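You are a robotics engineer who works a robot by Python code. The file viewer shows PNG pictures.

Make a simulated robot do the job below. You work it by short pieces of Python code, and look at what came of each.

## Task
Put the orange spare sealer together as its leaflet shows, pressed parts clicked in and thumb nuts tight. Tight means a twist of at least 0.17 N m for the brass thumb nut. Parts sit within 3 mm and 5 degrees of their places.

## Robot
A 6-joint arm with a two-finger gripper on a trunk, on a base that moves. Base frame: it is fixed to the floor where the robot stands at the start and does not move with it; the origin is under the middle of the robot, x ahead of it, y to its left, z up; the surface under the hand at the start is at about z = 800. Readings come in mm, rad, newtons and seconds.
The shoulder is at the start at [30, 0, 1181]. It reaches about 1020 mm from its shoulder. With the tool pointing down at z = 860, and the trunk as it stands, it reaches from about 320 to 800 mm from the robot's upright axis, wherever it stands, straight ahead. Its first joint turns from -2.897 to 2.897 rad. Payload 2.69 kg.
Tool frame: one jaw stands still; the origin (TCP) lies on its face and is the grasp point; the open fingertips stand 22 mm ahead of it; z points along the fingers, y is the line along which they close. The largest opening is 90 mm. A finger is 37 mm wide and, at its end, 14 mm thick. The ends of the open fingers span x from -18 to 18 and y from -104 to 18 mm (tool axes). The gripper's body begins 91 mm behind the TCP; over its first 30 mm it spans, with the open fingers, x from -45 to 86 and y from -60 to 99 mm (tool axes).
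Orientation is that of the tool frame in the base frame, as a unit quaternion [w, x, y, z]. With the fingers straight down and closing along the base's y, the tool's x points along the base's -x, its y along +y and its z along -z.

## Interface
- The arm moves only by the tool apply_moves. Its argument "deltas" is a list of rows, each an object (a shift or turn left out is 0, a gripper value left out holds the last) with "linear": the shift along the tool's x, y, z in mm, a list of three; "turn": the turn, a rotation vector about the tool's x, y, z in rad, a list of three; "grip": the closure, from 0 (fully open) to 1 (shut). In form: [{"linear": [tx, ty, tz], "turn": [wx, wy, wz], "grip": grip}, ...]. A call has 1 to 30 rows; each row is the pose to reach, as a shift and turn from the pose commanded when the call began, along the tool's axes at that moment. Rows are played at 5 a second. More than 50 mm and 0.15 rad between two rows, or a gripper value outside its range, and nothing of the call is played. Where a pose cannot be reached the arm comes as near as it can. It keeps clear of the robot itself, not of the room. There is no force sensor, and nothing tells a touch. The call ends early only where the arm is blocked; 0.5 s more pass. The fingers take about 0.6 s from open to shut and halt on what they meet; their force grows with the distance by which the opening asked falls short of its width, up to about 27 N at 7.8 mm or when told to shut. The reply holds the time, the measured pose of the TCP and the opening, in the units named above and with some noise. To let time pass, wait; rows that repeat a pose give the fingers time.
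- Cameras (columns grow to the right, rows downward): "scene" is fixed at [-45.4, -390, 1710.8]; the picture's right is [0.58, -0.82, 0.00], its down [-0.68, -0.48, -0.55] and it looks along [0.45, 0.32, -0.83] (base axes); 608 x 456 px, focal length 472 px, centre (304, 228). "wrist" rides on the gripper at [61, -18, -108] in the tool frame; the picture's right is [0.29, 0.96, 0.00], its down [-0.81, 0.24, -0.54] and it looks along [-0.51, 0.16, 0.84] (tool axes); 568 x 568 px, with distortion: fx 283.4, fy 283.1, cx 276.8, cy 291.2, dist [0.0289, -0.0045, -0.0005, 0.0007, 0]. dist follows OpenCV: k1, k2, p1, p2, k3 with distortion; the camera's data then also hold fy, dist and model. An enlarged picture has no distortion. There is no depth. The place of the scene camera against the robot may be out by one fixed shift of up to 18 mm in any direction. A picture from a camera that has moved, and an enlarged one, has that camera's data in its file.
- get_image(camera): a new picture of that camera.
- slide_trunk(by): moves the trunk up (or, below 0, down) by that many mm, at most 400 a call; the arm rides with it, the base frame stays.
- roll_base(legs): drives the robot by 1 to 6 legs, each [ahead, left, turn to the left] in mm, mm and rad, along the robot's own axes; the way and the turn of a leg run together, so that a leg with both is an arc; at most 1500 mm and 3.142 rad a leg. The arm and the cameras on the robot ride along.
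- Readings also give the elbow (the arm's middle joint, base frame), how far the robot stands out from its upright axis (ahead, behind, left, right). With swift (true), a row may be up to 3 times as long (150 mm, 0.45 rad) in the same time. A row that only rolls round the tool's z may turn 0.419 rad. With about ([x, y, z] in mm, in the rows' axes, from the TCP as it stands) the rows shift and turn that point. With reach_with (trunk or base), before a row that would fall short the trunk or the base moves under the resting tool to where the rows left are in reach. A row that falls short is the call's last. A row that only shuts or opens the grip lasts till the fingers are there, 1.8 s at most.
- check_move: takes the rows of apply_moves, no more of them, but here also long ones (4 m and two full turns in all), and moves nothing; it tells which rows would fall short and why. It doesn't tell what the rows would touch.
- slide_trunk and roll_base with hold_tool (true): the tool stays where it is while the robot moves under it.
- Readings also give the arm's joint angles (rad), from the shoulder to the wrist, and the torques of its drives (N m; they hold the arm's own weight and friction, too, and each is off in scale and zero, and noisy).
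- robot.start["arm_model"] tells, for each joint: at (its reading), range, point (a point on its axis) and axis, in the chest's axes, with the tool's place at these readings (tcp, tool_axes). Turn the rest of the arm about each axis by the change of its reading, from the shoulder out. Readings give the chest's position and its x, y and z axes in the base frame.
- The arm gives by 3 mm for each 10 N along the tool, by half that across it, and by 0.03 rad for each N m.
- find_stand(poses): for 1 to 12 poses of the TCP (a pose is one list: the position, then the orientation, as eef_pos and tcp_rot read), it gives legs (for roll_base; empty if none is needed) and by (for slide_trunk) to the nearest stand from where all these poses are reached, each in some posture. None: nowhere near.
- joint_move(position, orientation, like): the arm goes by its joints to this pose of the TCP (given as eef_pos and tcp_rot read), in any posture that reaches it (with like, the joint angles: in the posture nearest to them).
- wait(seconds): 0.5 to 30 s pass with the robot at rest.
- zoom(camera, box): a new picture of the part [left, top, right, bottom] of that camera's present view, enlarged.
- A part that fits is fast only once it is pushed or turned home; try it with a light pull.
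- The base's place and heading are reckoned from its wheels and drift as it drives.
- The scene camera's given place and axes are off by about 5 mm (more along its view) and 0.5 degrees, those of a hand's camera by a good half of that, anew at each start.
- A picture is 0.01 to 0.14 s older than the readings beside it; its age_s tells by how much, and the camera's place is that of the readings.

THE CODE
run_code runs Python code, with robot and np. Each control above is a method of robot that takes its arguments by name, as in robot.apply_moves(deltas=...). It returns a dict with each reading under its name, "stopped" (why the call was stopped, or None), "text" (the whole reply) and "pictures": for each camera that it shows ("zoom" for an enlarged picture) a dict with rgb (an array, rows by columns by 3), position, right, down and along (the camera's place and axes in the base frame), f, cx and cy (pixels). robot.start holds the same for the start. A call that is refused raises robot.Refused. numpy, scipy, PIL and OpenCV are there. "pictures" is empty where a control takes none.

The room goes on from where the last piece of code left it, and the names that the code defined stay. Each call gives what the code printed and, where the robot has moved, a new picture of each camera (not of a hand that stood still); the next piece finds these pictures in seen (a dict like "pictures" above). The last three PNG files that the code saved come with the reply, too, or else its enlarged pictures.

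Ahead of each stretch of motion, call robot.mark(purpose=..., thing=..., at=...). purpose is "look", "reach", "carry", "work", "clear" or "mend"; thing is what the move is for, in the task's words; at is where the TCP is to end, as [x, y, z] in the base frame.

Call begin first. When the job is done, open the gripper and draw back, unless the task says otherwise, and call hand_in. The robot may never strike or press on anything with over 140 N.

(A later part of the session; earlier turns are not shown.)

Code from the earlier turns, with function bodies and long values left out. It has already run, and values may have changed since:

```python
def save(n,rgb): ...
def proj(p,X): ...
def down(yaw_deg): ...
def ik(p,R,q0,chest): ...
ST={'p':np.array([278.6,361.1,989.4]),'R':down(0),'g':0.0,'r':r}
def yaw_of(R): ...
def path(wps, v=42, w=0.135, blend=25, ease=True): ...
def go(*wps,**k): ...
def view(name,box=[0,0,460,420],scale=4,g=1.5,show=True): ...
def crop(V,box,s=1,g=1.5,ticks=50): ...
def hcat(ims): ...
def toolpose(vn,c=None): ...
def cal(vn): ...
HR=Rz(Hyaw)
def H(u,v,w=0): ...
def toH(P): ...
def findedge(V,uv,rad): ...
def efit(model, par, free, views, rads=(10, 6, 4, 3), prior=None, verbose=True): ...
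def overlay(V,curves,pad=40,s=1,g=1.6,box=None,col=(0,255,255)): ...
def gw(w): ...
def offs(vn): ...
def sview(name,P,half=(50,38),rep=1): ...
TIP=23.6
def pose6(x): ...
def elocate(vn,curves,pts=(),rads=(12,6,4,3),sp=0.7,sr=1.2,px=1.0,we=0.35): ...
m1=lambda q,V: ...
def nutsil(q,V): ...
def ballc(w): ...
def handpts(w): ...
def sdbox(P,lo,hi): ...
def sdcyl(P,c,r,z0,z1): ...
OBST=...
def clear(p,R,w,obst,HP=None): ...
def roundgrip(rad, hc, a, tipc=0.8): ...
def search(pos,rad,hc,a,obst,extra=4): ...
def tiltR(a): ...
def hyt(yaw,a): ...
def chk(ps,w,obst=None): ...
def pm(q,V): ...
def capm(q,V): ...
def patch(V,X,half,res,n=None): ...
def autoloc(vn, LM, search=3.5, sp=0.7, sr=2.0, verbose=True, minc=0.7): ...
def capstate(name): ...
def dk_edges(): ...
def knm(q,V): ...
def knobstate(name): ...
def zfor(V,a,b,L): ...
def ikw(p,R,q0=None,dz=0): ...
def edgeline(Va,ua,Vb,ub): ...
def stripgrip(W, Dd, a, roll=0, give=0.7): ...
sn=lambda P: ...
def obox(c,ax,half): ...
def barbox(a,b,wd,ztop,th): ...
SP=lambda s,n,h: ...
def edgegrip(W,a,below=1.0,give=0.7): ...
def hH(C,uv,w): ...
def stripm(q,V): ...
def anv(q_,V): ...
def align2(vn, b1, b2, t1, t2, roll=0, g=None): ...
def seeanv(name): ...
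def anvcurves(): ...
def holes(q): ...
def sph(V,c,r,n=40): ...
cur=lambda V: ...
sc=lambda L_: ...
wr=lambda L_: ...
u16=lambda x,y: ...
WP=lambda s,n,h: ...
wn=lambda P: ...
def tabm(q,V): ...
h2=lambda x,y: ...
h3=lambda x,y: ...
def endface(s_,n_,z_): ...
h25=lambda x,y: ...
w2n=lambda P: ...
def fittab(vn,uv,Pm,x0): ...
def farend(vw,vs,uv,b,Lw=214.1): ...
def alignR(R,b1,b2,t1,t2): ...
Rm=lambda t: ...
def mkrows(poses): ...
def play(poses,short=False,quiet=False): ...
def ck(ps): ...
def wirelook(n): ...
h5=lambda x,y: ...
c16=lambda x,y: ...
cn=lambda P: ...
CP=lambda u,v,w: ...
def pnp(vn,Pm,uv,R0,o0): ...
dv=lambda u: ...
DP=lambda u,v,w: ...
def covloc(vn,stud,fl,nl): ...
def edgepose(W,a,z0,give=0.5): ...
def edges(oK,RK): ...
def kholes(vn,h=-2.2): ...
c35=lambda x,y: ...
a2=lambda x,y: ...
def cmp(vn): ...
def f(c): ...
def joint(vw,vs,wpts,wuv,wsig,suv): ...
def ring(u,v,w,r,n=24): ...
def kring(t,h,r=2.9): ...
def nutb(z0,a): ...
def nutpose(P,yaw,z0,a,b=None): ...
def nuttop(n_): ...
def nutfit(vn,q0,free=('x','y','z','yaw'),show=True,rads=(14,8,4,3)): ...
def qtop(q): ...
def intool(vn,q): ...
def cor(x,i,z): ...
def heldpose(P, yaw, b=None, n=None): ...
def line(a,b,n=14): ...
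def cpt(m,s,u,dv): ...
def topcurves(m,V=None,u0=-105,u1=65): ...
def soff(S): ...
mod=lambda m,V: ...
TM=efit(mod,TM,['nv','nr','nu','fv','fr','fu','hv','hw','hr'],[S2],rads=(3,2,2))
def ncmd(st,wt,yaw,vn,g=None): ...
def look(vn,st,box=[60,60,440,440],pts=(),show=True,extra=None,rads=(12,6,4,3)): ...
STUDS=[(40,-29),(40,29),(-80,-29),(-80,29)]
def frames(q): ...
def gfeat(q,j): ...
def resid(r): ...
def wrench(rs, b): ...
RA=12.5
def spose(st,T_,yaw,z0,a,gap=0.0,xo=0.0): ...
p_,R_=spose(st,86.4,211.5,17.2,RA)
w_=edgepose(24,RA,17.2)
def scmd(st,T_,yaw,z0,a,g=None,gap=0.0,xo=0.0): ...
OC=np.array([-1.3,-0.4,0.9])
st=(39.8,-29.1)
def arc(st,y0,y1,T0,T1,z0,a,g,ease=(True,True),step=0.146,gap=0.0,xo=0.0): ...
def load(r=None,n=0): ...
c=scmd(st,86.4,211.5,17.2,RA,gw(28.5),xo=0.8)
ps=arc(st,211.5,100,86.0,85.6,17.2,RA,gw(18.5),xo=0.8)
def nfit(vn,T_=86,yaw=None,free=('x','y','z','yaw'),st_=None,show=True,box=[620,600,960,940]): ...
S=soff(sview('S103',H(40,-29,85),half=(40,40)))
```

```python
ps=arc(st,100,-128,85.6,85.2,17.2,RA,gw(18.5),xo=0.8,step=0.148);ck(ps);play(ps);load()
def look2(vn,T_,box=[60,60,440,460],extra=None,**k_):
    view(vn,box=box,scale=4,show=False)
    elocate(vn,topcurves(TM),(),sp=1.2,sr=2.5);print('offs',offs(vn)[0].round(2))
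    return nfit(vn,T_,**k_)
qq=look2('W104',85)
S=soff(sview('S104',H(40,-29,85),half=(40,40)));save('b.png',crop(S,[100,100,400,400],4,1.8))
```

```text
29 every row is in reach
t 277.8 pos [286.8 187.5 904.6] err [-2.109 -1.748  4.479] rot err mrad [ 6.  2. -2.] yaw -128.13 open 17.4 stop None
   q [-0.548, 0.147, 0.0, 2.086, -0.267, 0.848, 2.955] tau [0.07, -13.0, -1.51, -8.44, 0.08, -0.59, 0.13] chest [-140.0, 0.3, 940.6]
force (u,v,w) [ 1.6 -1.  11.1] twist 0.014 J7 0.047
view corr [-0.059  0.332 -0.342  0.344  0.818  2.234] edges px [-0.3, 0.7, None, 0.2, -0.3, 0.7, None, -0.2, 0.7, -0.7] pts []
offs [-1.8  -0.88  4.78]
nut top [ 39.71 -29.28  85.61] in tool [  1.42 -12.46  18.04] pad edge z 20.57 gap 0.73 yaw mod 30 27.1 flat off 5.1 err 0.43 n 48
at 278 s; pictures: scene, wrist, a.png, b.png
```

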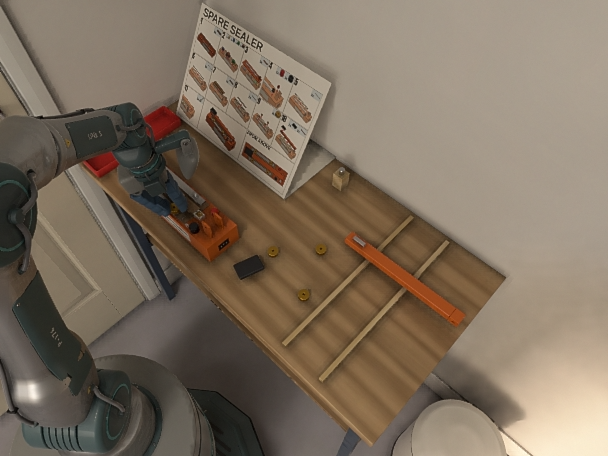

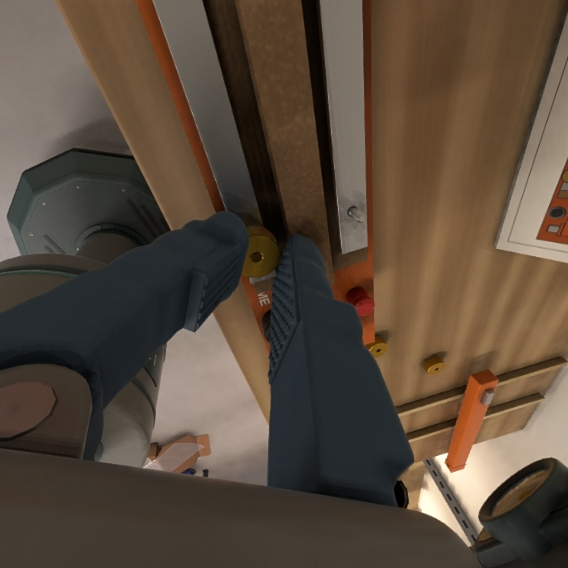

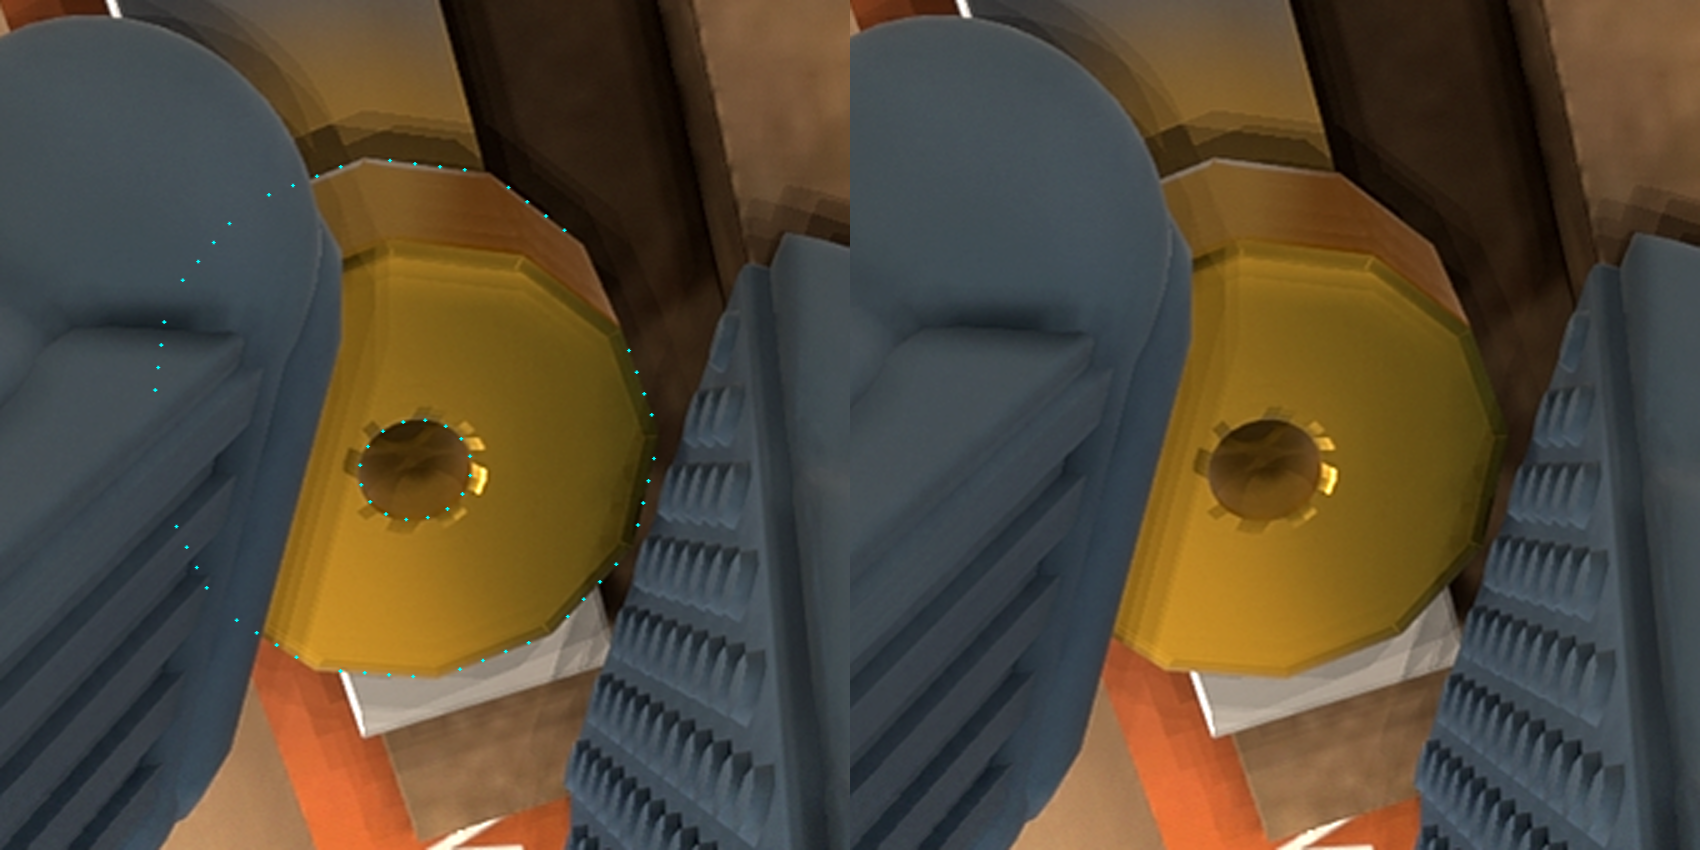

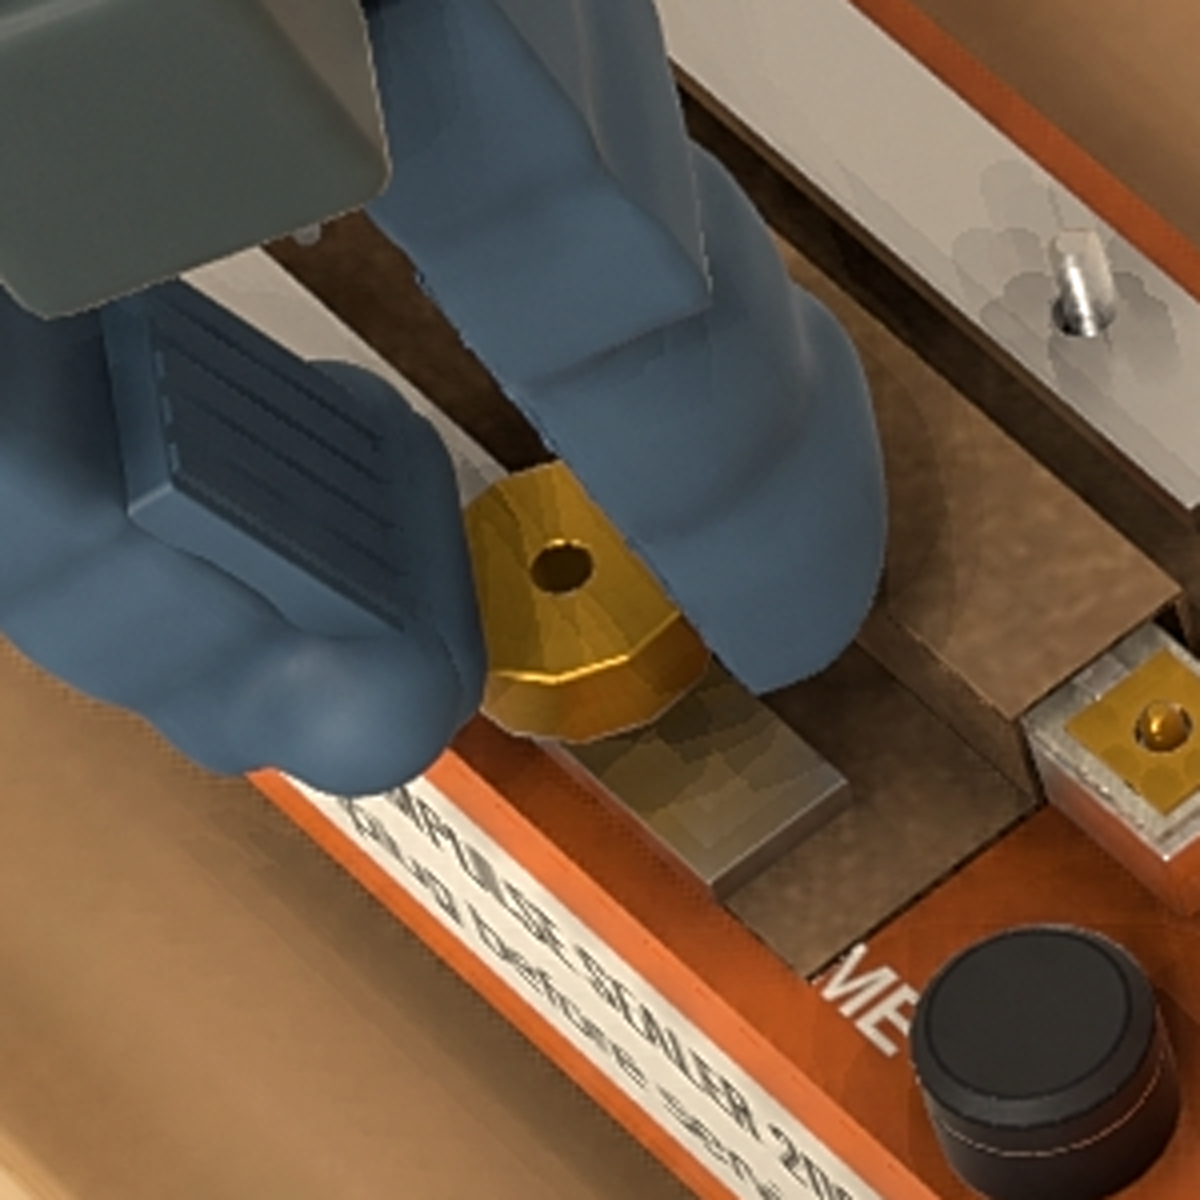

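```python
def vpose(st,wtip,yaw,g=None): return H(*st,wtip+TIP)-OC,down(yaw),g
def yawrange(st,wt=85,lim=2.94):
    q_,e=ik(vpose(st,wt,20)[0],down(20),[-0.4,0.3,0,2,0,0.8,0],np.array(ST['r']['chest position']));return 20+np.degrees(q_[6]+lim),20+np.degrees(q_[6]-lim)
def rollrows(st,y0,y1,w0,w1,g,step=0.41,ease=(1.6,1.6)):
    tot=np.radians(abs(y1-y0));n=int(np.ceil(tot/step+sum(ease)/2));v=tot/(n-sum(ease)/2);out=[]
    for t in range(1,n+1):
        s=v*(t*t/(2*ease[0]) if t<ease[0] else t-ease[0]/2)
        if n-t<ease[1]: s=tot-v*(n-t)**2/(2*ease[1])
        f=s/tot;out.append(vpose(st,w0+(w1-w0)*f,y0+(y1-y0)*f,g))
    return out
st=(39.9,-29.1);Y0,Y1=yawrange(st);print(Y0,Y1)
g_=ST['g'];p0=ST['p'];R0=ST['R']
ps=[(p0+[0,0,5],R0,g_),(p0+[0,0,11],down(-125)@tiltR(9),g_),((p0+[0,0,11])*0.4+vpose(st,90,0)[0]*0.6,down(-119)@tiltR(4),g_),vpose(st,90,-112,g_)]
ps+=rollrows(st,-112,Y0,90,88,g_,ease=(0.8,1.6))
for p_,R_,g in ps[:5]: print(toH(p_+OC+R_@[0,0,TIP]).round(1))
ck(ps)
try: play(ps)
except robot.Refused as ex: print('refused',ex)
qq=look2('W105',85.6,st_=(39.9,-29.1))
```

```text
194.9055172381764 -141.99366629874766
[ 47.2 -17.9  84. ]
[ 46.3 -19.1  89.7]
[ 42.4 -24.9  89.8]
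[ 39.9 -29.1  90. ]
[ 39.9 -29.1  89.9]
19 every row is in reach
t 282.0 pos [282.7 193.3 911.6] err [-0.165 -1.575  1.871] rot err mrad [2. 0. 3.] yaw -164.94 open 18.8 stop None
   q [-0.457, 0.169, 0.0, 2.018, 0.0, 0.953, -2.944] tau [0.71, -19.22, -1.28, -11.72, 0.14, -0.11, 0.13] chest [-138.7, 0.9, 940.1]
view corr [-0.227  0.221 -0.814  0.816  2.381 -0.139] edges px [-0.0, 0.5, None, None, -0.2, 1.1, None, -0.0, 0.3, -1.6] pts []
offs [-0.65 -1.11  1.62]
nut top [ 39.87 -29.17  85.26] in tool [-0.42 -0.88 27.06] pad edge z 27.10 gap -11.12 yaw mod 30 26.6 flat off 11.7 err 0.79 n 53
at 282 s; pictures: scene, wrist, a.png
```

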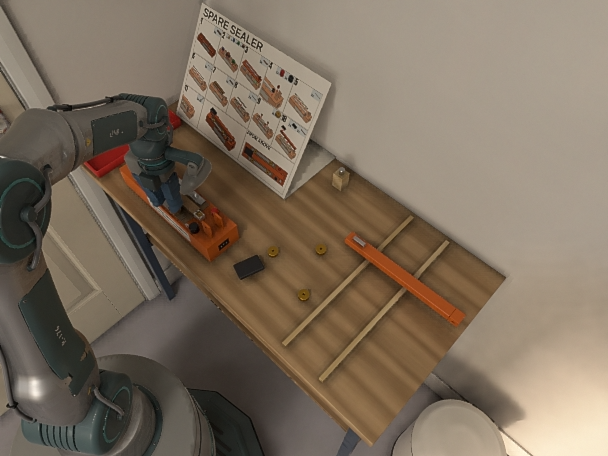

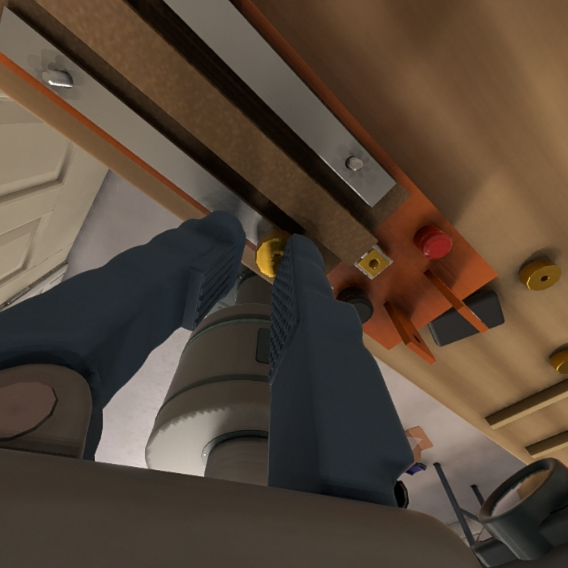

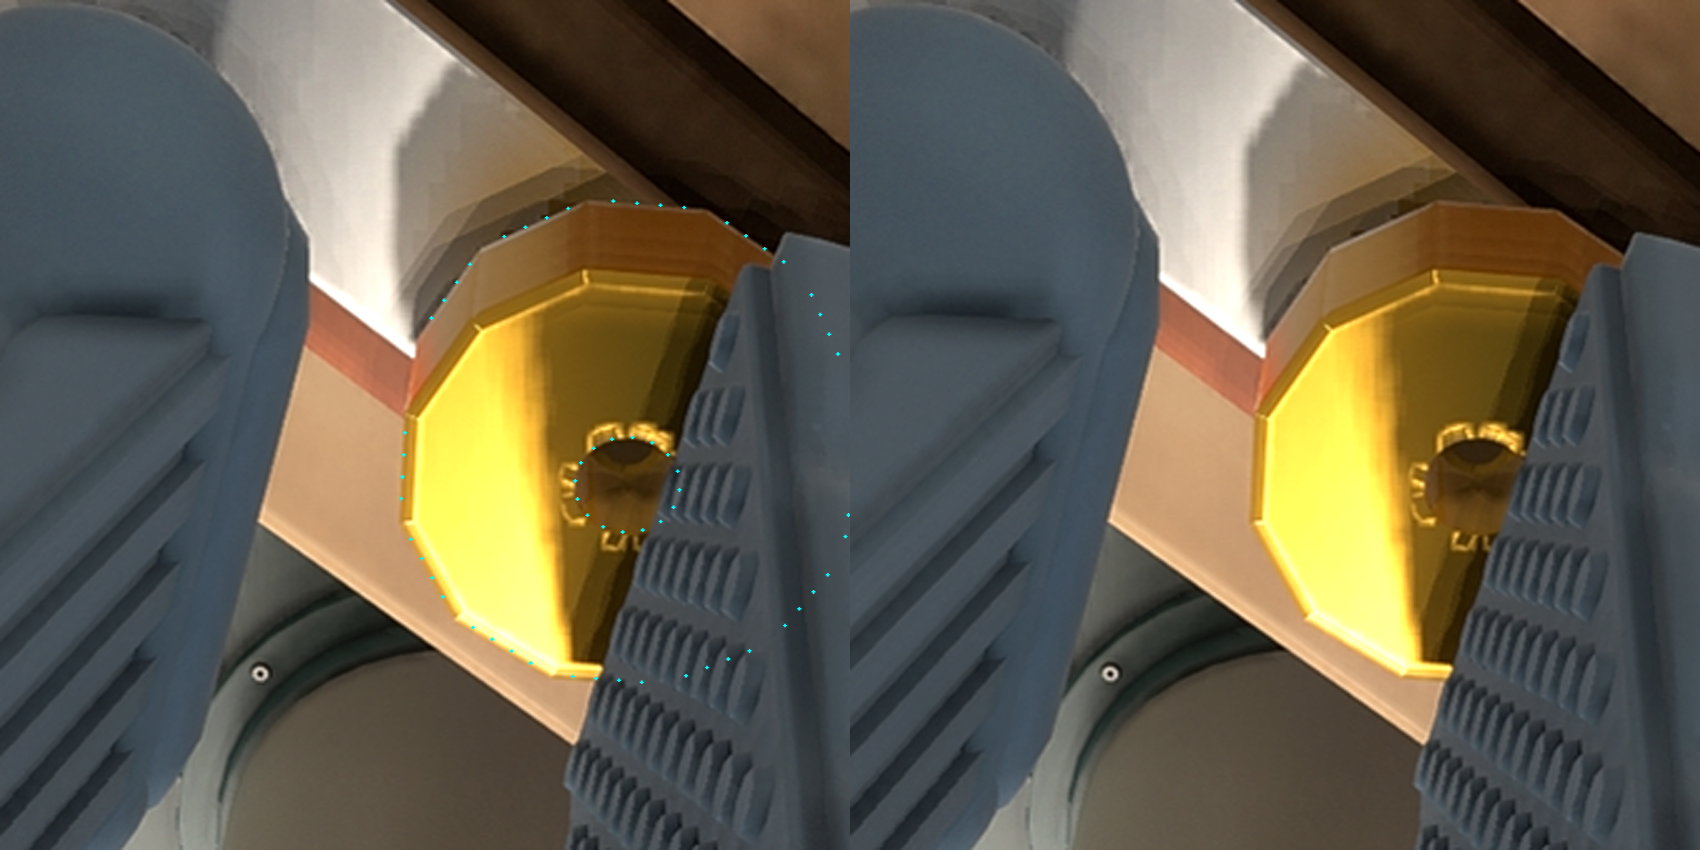

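```python
OC=np.array([-0.8,-0.9,1.5]);g_=ST['g']
Tn=85.4
ps=[vpose(st,Tn-1,Y0,g_),vpose(st,Tn-3.2,Y0,g_)]+rollrows(st,Y0,Y1,Tn-3.3,Tn-4.2,g_)
play(ps);load()
qq=look2('W106',84.5,st_=(39.9,-29.1))
```

```text
t 286.0 pos [281.6 194.8 906. ] err [-0.765 -0.575  3.671] rot err mrad [ 4. -7.  3.] yaw -141.83 open 18.8 stop None
   q [-0.459, 0.173, 0.0, 2.028, -0.002, 0.932, 2.936] tau [0.64, -14.22, -1.19, -7.73, -0.15, 0.07, 0.09] chest [-139.2, 0.8, 940.1]
force (u,v,w) [-0.7  0.8  9.9] twist 0.015 J7 0.006
view corr [-0.285 -0.742  0.104  0.057  2.113  0.823] edges px [-0.1, 0.5, None, 1.7, -0.2, 0.9, None, -0.4, 0.0, -1.1] pts []
offs [-0.64 -1.26  4.2 ]
nut top [ 39.83 -29.18  84.73] in tool [-0.03 -0.49 22.77] pad edge z 22.83 gap -11.51 yaw mod 30 28.4 flat off -9.8 err 1.18 n 49
at 286 s; pictures: scene, wrist, a.png
```

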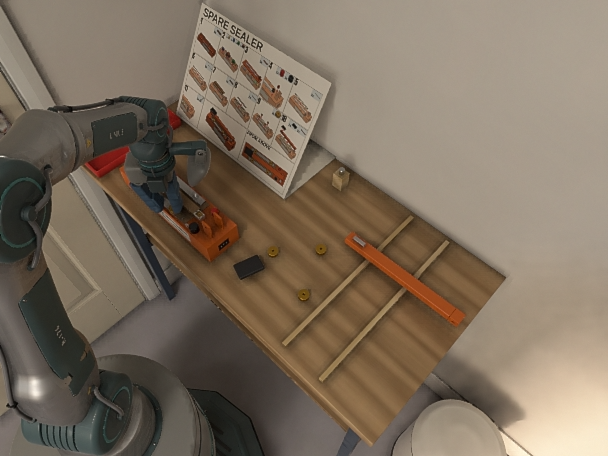

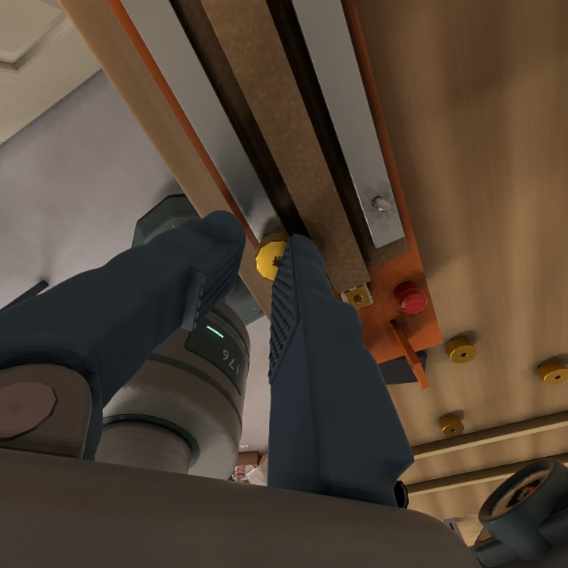

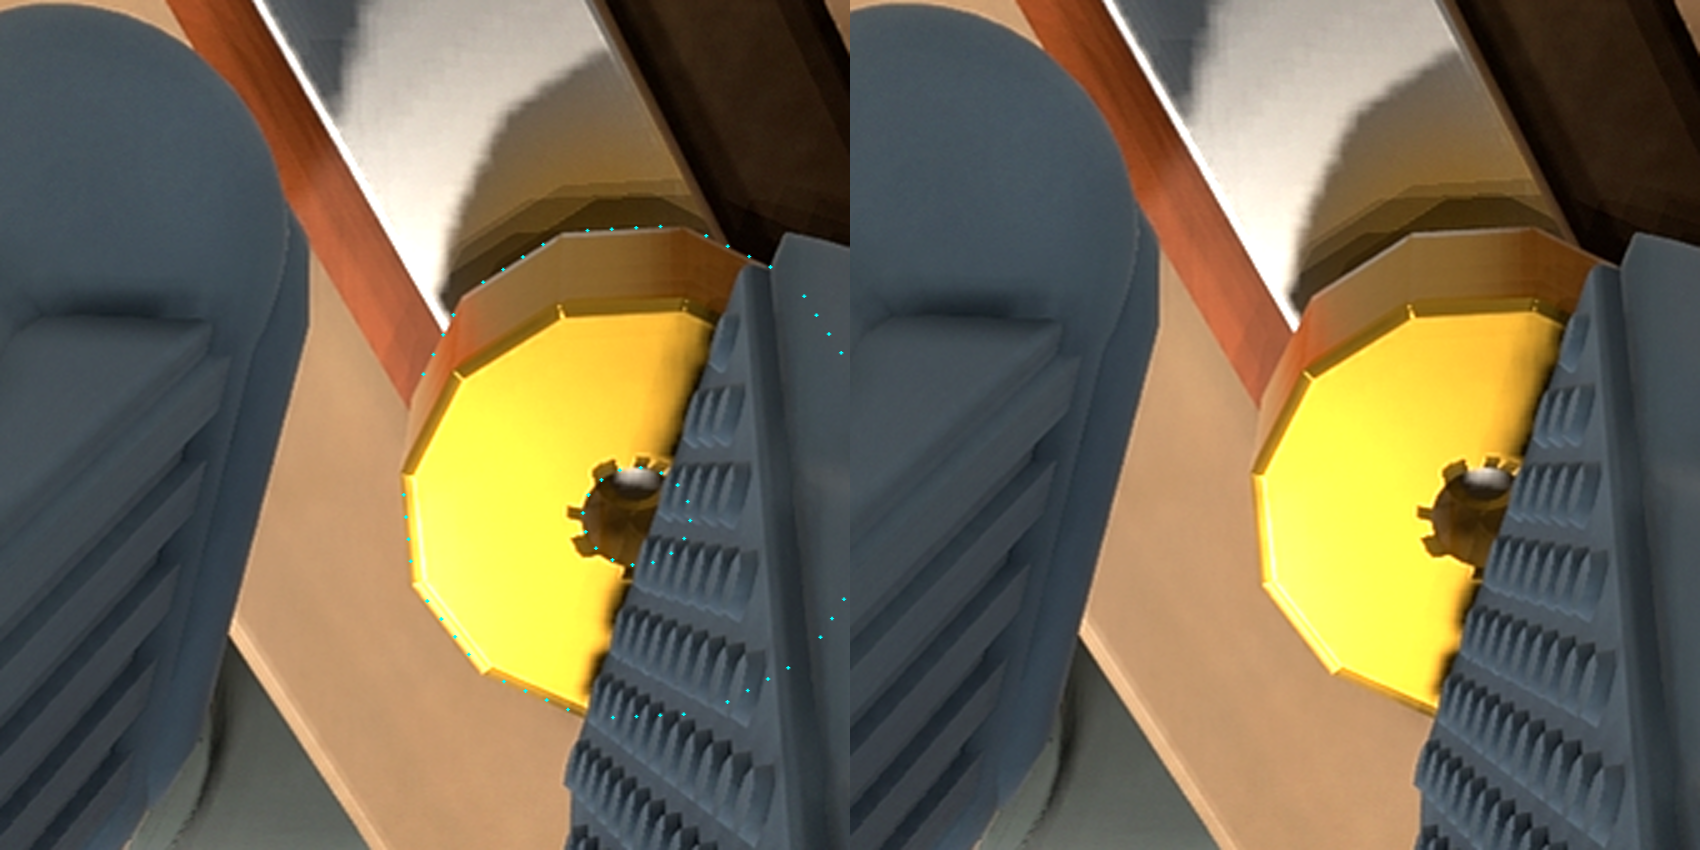

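```python
def backrows(st,ya,yb,wlo,whi,wend,g):
    return [vpose(st,wlo+0.7*(whi-wlo),ya,g)]+[vpose(st,whi,yaw_,g) for yaw_ in yaws(ya,yb)[:-1]]+[vpose(st,wend,yb,g)]
def yaws(y0,y1,step=0.415,ease=(1.4,1.4)):
    tot=np.radians(abs(y1-y0));n=int(np.ceil(tot/step+sum(ease)/2));v=tot/(n-sum(ease)/2);out=[]
    for t in range(1,n+1):
        s=v*(t*t/(2*ease[0]) if t<ease[0] else t-ease[0]/2)
        if n-t<ease[1]: s=tot-v*(n-t)**2/(2*ease[1])
        out.append(y0+(y1-y0)*s/tot)
    return out
Tn=84.6;Y0b=Y0-12
play(backrows(st,Y1,Y0b,Tn-3.3,Tn+3,Tn+2,g_),short=True)
qq=look2('W107',Tn,st_=(39.9,-29.1),show=False)
play([vpose(st,Tn-3.0,Y0b,g_)]+rollrows(st,Y0b,Y1,Tn-3.6,Tn-4.5,g_,ease=(2,1.6)));load()
qq=look2('W108',Tn-0.9,st_=(39.9,-29.1))
```

```text
t 289.9 pos [281.1 194.8 908.3] err [-1.265 -0.575  0.571] rot err mrad [4. 0. 1.] yaw -177.02 open 18.8 stop None
view corr [-0.209 -0.313 -0.061  1.412  3.656  0.095] edges px [0.1, 0.7, None, 2.0, -0.1, 1.3, None, -0.2, 0.2, -1.5] pts []
offs [-0.75 -0.84  1.18]
nut top [ 39.75 -28.86  85.38] in tool [ 0.3   0.07 24.5 ] pad edge z 24.57 gap -12.07 yaw mod 30 28.3 flat off -4.7 err 0.71 n 47
t 293.6 pos [281.7 193.9 905.7] err [-0.665 -1.475  4.471] rot err mrad [ 4. -1.  3.] yaw -141.83 open 18.8 stop None
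   q [-0.459, 0.176, 0.0, 2.025, 0.002, 0.935, 2.934] tau [0.6, -13.71, -1.32, -6.92, -0.25, -0.12, 0.07] chest [-139.7, 0.2, 940.0]
force (u,v,w) [-0.5  0.3 12.6] twist -0.014 J7 -0.014
view corr [-0.61   0.136  0.176  0.747  1.415  1.703] edges px [0.2, 0.6, None, 0.3, -0.3, 0.9, None, -0.1, 0.1, -1.0] pts []
offs [-0.66 -0.9   4.53]
nut top [ 39.88 -29.26  83.69] in tool [-0.25 -0.16 23.04] pad edge z 23.08 gap -11.84 yaw mod 30 7.4 flat off -0.8 err 0.77 n 46
at 294 s; pictures: scene, wrist, a.png
```

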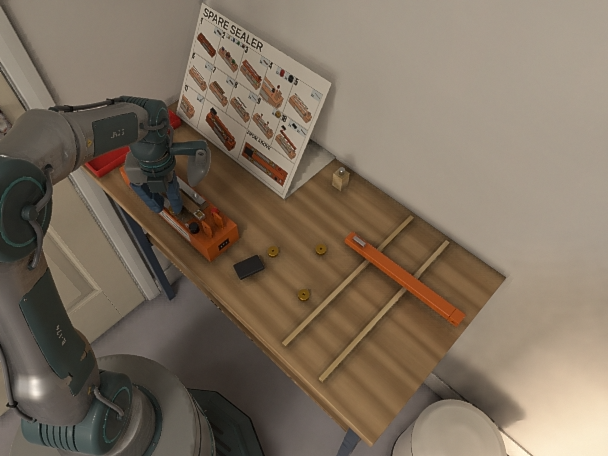

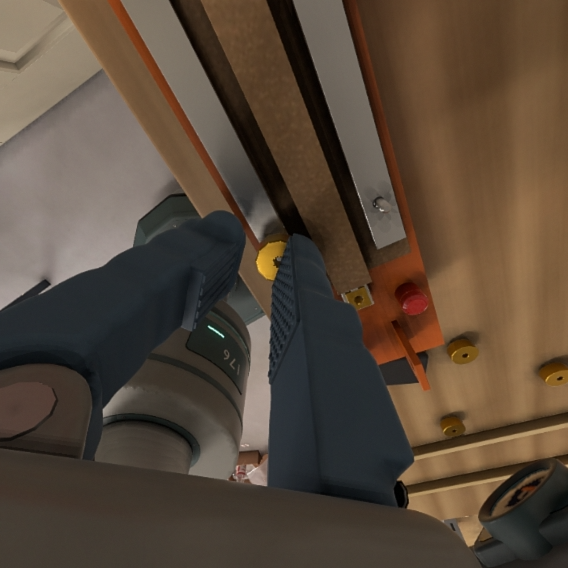

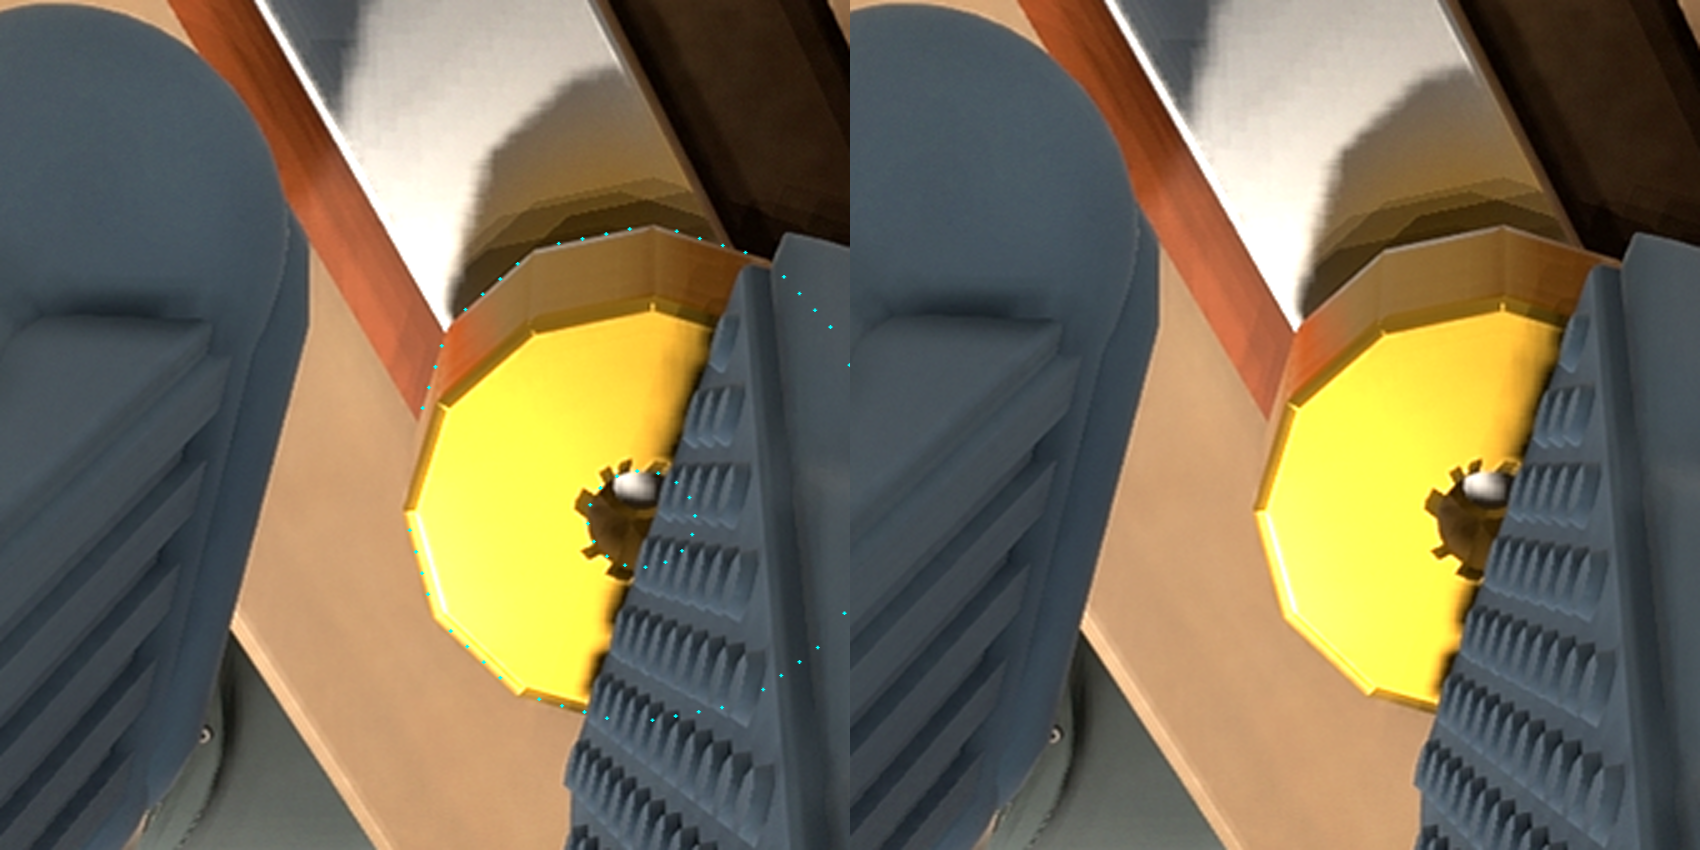

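```python
Tn=83.8
play(backrows(st,Y1,Y0,Tn-3.6,Tn+3,Tn+2,g_),quiet=True)
play([vpose(st,Tn-3.0,Y0,g_)]+rollrows(st,Y0,Y1,Tn-3.6,Tn-4.5,g_,ease=(2,1.6)));load()
qq=look2('W109',Tn-0.9,st_=(39.9,-29.1))
```

```text
t 301.3 pos [280.8 194.3 903.2] err [-1.565 -1.075  2.771] rot err mrad [ 2. -6.  1.] yaw -141.93 open 18.8 stop None
   q [-0.459, 0.175, 0.0, 2.03, 0.0, 0.93, 2.936] tau [0.43, -15.08, -1.49, -7.58, -0.15, 0.07, 0.11] chest [-139.7, 0.8, 941.2]
force (u,v,w) [-0.6  1.1  9.4] twist 0.031 J7 0.026
view corr [ 0.541 -0.268  0.525  0.846  1.606  2.559] edges px [0.2, 0.7, None, 1.9, -0.3, 0.8, None, -0.4, 0.1, -1.0] pts []
offs [-0.9  -0.86  4.53]
nut top [ 39.72 -29.05  83.68] in tool [ 0.11  0.02 22.25] pad edge z 22.31 gap -12.02 yaw mod 30 9.1 flat off 0.9 err 0.88 n 48
at 301 s; pictures: scene, wrist, a.png
```

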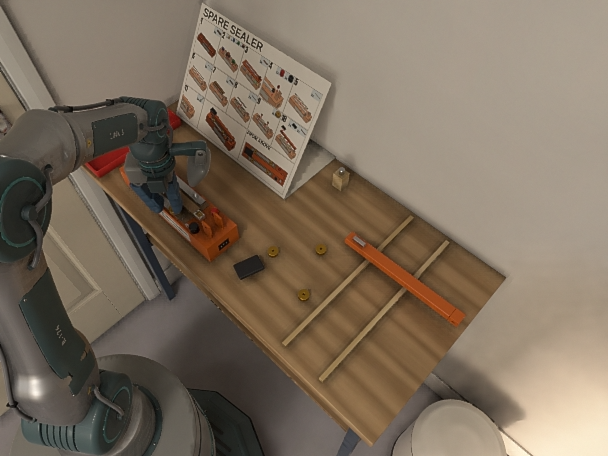

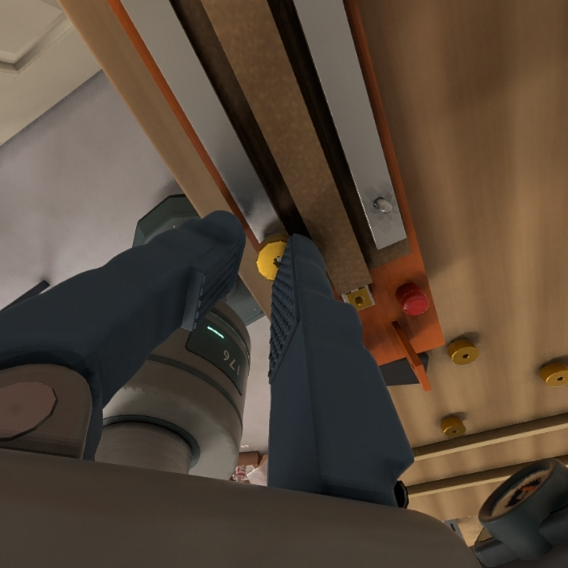

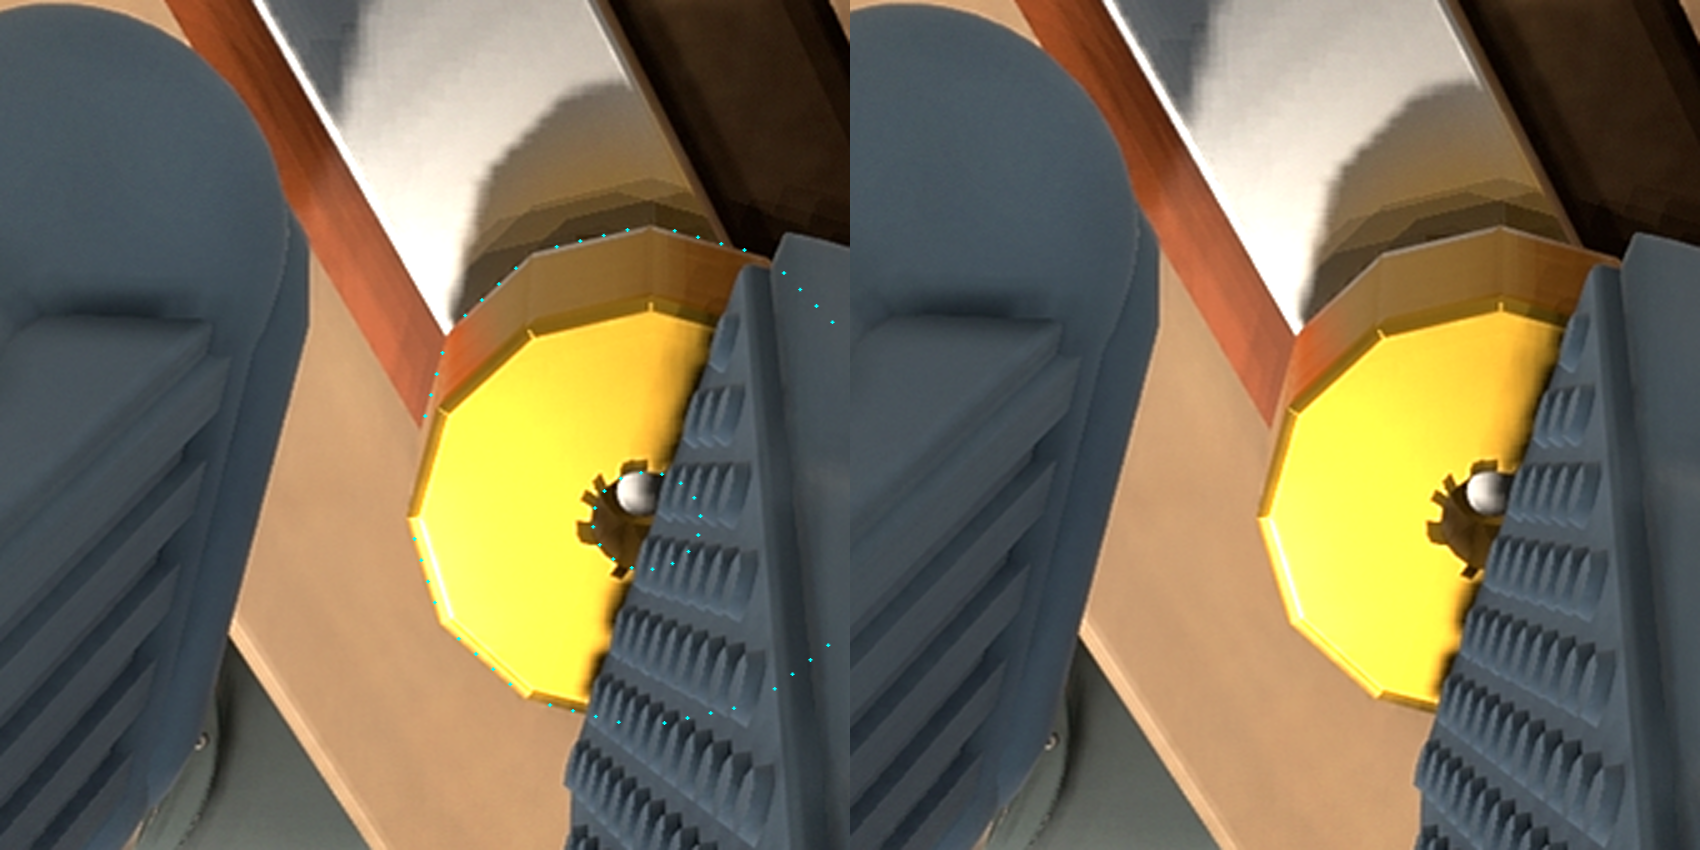

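```python
def sector(st_,z0,a,xo,T_=82.8,need=0.4,others=()):
    w=edgepose(24,a,z0)[0]+0.8;HP=handpts(w);HP2=handpts(w+5)
    ob={k_:OBST[k_] for k_ in ['hat','clN','clF','cap','knob','earN','earF','anvil','flange']}
    ys=np.arange(-180,181,5);ok=[]
    for y_ in ys:
        p_,R_=spose(st_,T_,y_,z0,a,xo=xo);ok.append(clear(toH(p_),HR.T@R_,0,ob,HP)[0]>need)
    runs=[];cur=None
    for y_,o in zip(ys,ok):
        if o and cur is None: cur=y_
        if not o and cur is not None: runs.append((int(cur),int(y_-5)));cur=None
    if cur is not None: runs.append((int(cur),180))
    return runs
for z0,a in [(16.5,17),(17.5,19),(18.3,20),(19,21)]:
    print(z0,a,edgepose(24,a,z0))
    for xo in (-7,0,7): print('   xo',xo,'near',sector((40,-29),z0,a,xo),'far',sector((40,29),z0,a,xo))
for st_ in STUDS:
    q_=None;out=[]
    for y_ in np.arange(30,-170,-5):
        q_,e=ikw(*spose(st_,82.8,y_,17.5,19),q0=q_)
        if q_[6]>2.93: print(st_,'limit',y_);break
```

```text
16.5 17 (np.float64(22.3), np.float64(9.9))
   xo -7 near [(-30, 0)] far [(-180, -180), (155, 180)]
   xo 0 near [] far []
   xo 7 near [(-180, -165), (160, 180)] far [(-15, 10)]
17.5 19 (np.float64(22.0), np.float64(11.4))
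   xo -7 near [(-100, -80), (-45, 0)] far [(-180, -180), (80, 90), (145, 180)]
   xo 0 near [(-105, -90)] far [(80, 85)]
   xo 7 near [(-180, -155), (-115, -95), (160, 180)] far [(-15, 20), (75, 85)]
18.3 20 (np.float64(21.7), np.float64(14.1))
   xo -7 near [(-110, 0)] far [(-180, -180), (75, 180)]
   xo 0 near [(-115, -80)] far [(70, 95)]
   xo 7 near [(-180, -90), (160, 180)] far [(-15, 90)]
19 21 (np.float64(21.5), np.float64(16.2))
   xo -7 near [(-165, 0)] far [(-180, -180), (20, 180)]
   xo 0 near [(-180, -15), (180, 180)] far [(5, 160)]
   xo 7 near [(-180, -30), (160, 180)] far [(-15, 145)]
(40, -29) limit -120
(40, 29) limit -125
(-80, -29) limit -110
(-80, 29) limit -115
at 301 s; pictures: none, as the robot has not moved
```

```python
FZ,FA,FX=18.7,21.0,-3.0
Tn=82.9;yS=-21.0
OBST['nut']=lambda Q: sdcyl(Q,st,12.2,72.8,Tn)
OC=np.array([-0.8,-0.8,1.0])
pg,Rg,_=scmd(st,Tn,yS,FZ,FA,xo=FX)
pre=pg+Rg[:,1]*1.5-Rg[:,2]*9
v0=vpose(st,Tn+5,Y1)
wps=[(v0[0],v0[1],g_),(v0[0]*0.5+pre*0.5+[0,0,4],down(-82)@tiltR(10),gw(26)),(pre+[0,0,1],down(-27)@tiltR(FA-1),gw(29)),(pg+Rg[:,1]*1.2-Rg[:,2]*2.5,Rg,gw(29)),(pg+Rg[:,1]*0.3,Rg,gw(29))]
ps=path(wps,v=7,w=0.145,blend=3);ck(ps)
print([(round(c_[0],1),c_[1]) for c_ in [clear(toH(p_+OC),HR.T@R_,90*(1-g),OBST) for p_,R_,g in ps]])
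```

```text
19 every row is in reach
[(-1.9, 'nut'), (3.8, 'nut'), (5.2, 'nut'), (5.5, 'nut'), (5.9, 'nut'), (6.3, 'nut'), (6.7, 'nut'), (7.0, 'nut'), (7.3, 'nut'), (7.4, 'nut'), (7.2, 'nut'), (6.9, 'nut'), (6.5, 'nut'), (6.1, 'nut'), (5.7, 'nut'), (5.4, 'nut'), (3.3, 'nut'), (0.8, 'nut'), (-0.3, 'clN')]
at 301 s; pictures: scene, wrist
```

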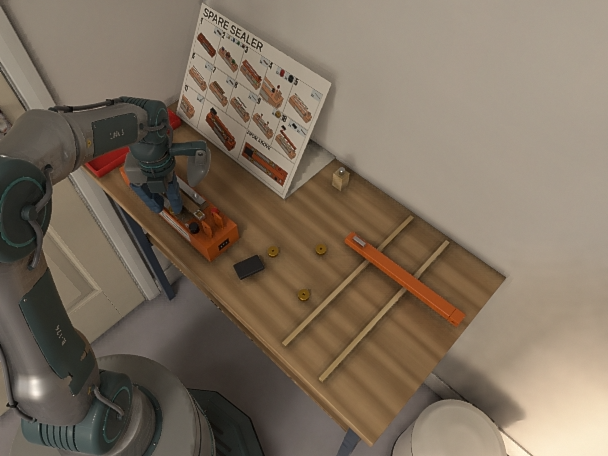

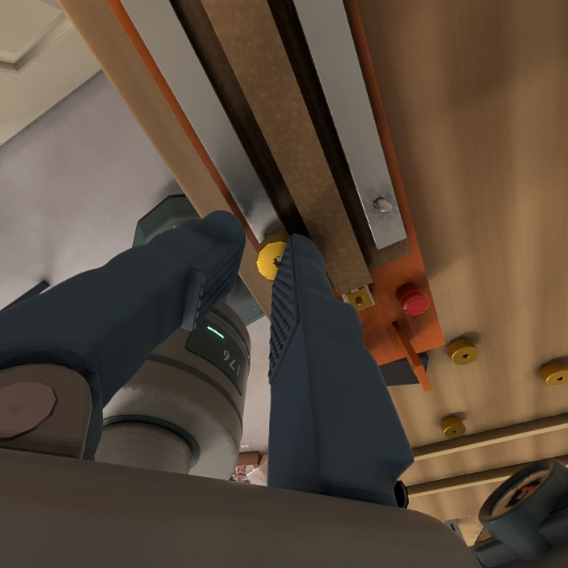

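```python
wps=[(v0[0],v0[1],g_),(v0[0]*0.5+pre*0.5+[0,0,4],down(-82)@tiltR(10),gw(23)),(pre+[0,0,1],down(-27)@tiltR(FA-1),gw(26.5)),(pg+Rg[:,1]*1.2-Rg[:,2]*2.5,Rg,gw(26.5)),(pg+Rg[:,1]*0.3,Rg,gw(26.5))]
ps=path(wps,v=7,w=0.145,blend=3)
play(ps);load()
qq=look2('W110',Tn,st_=(39.9,-29.1))
S=soff(sview('S110',H(40,-29,85),half=(40,40)));save('b.png',overlay(S,nutsil(qq,S),s=4,g=1.8,box=[100,100,400,400]))
```

```text
t 305.7 pos [281.7 200.3 898.4] err [ 0.137 -1.259 -0.094] rot err mrad [-0.  2.  5.] yaw -20.76 open 25.9 stop None
   q [-0.323, 0.084, 0.0, 2.215, 0.471, 0.656, 0.337] tau [1.29, -15.61, -1.64, -9.42, 0.09, 0.12, 0.04] chest [-139.4, 0.8, 941.2]
force (u,v,w) [-2.2  1.2  1.5] twist -0.024 J7 -0.041
view corr [-0.332  0.974  0.362 -0.06  -0.807  0.383] edges px [-0.1, 0.6, None, None, -0.4, -0.2, 0.1, -0.1, -0.3, -0.2] pts []
offs [-0.6  -0.59  0.7 ]
nut top [ 40.29 -29.63  83.49] in tool [ -2.44 -11.92  13.28] pad edge z 17.59 gap 0.72 yaw mod 30 8.5 flat off -0.7 err 0.56 n 63
at 306 s; pictures: scene, wrist, a.png, b.png
```

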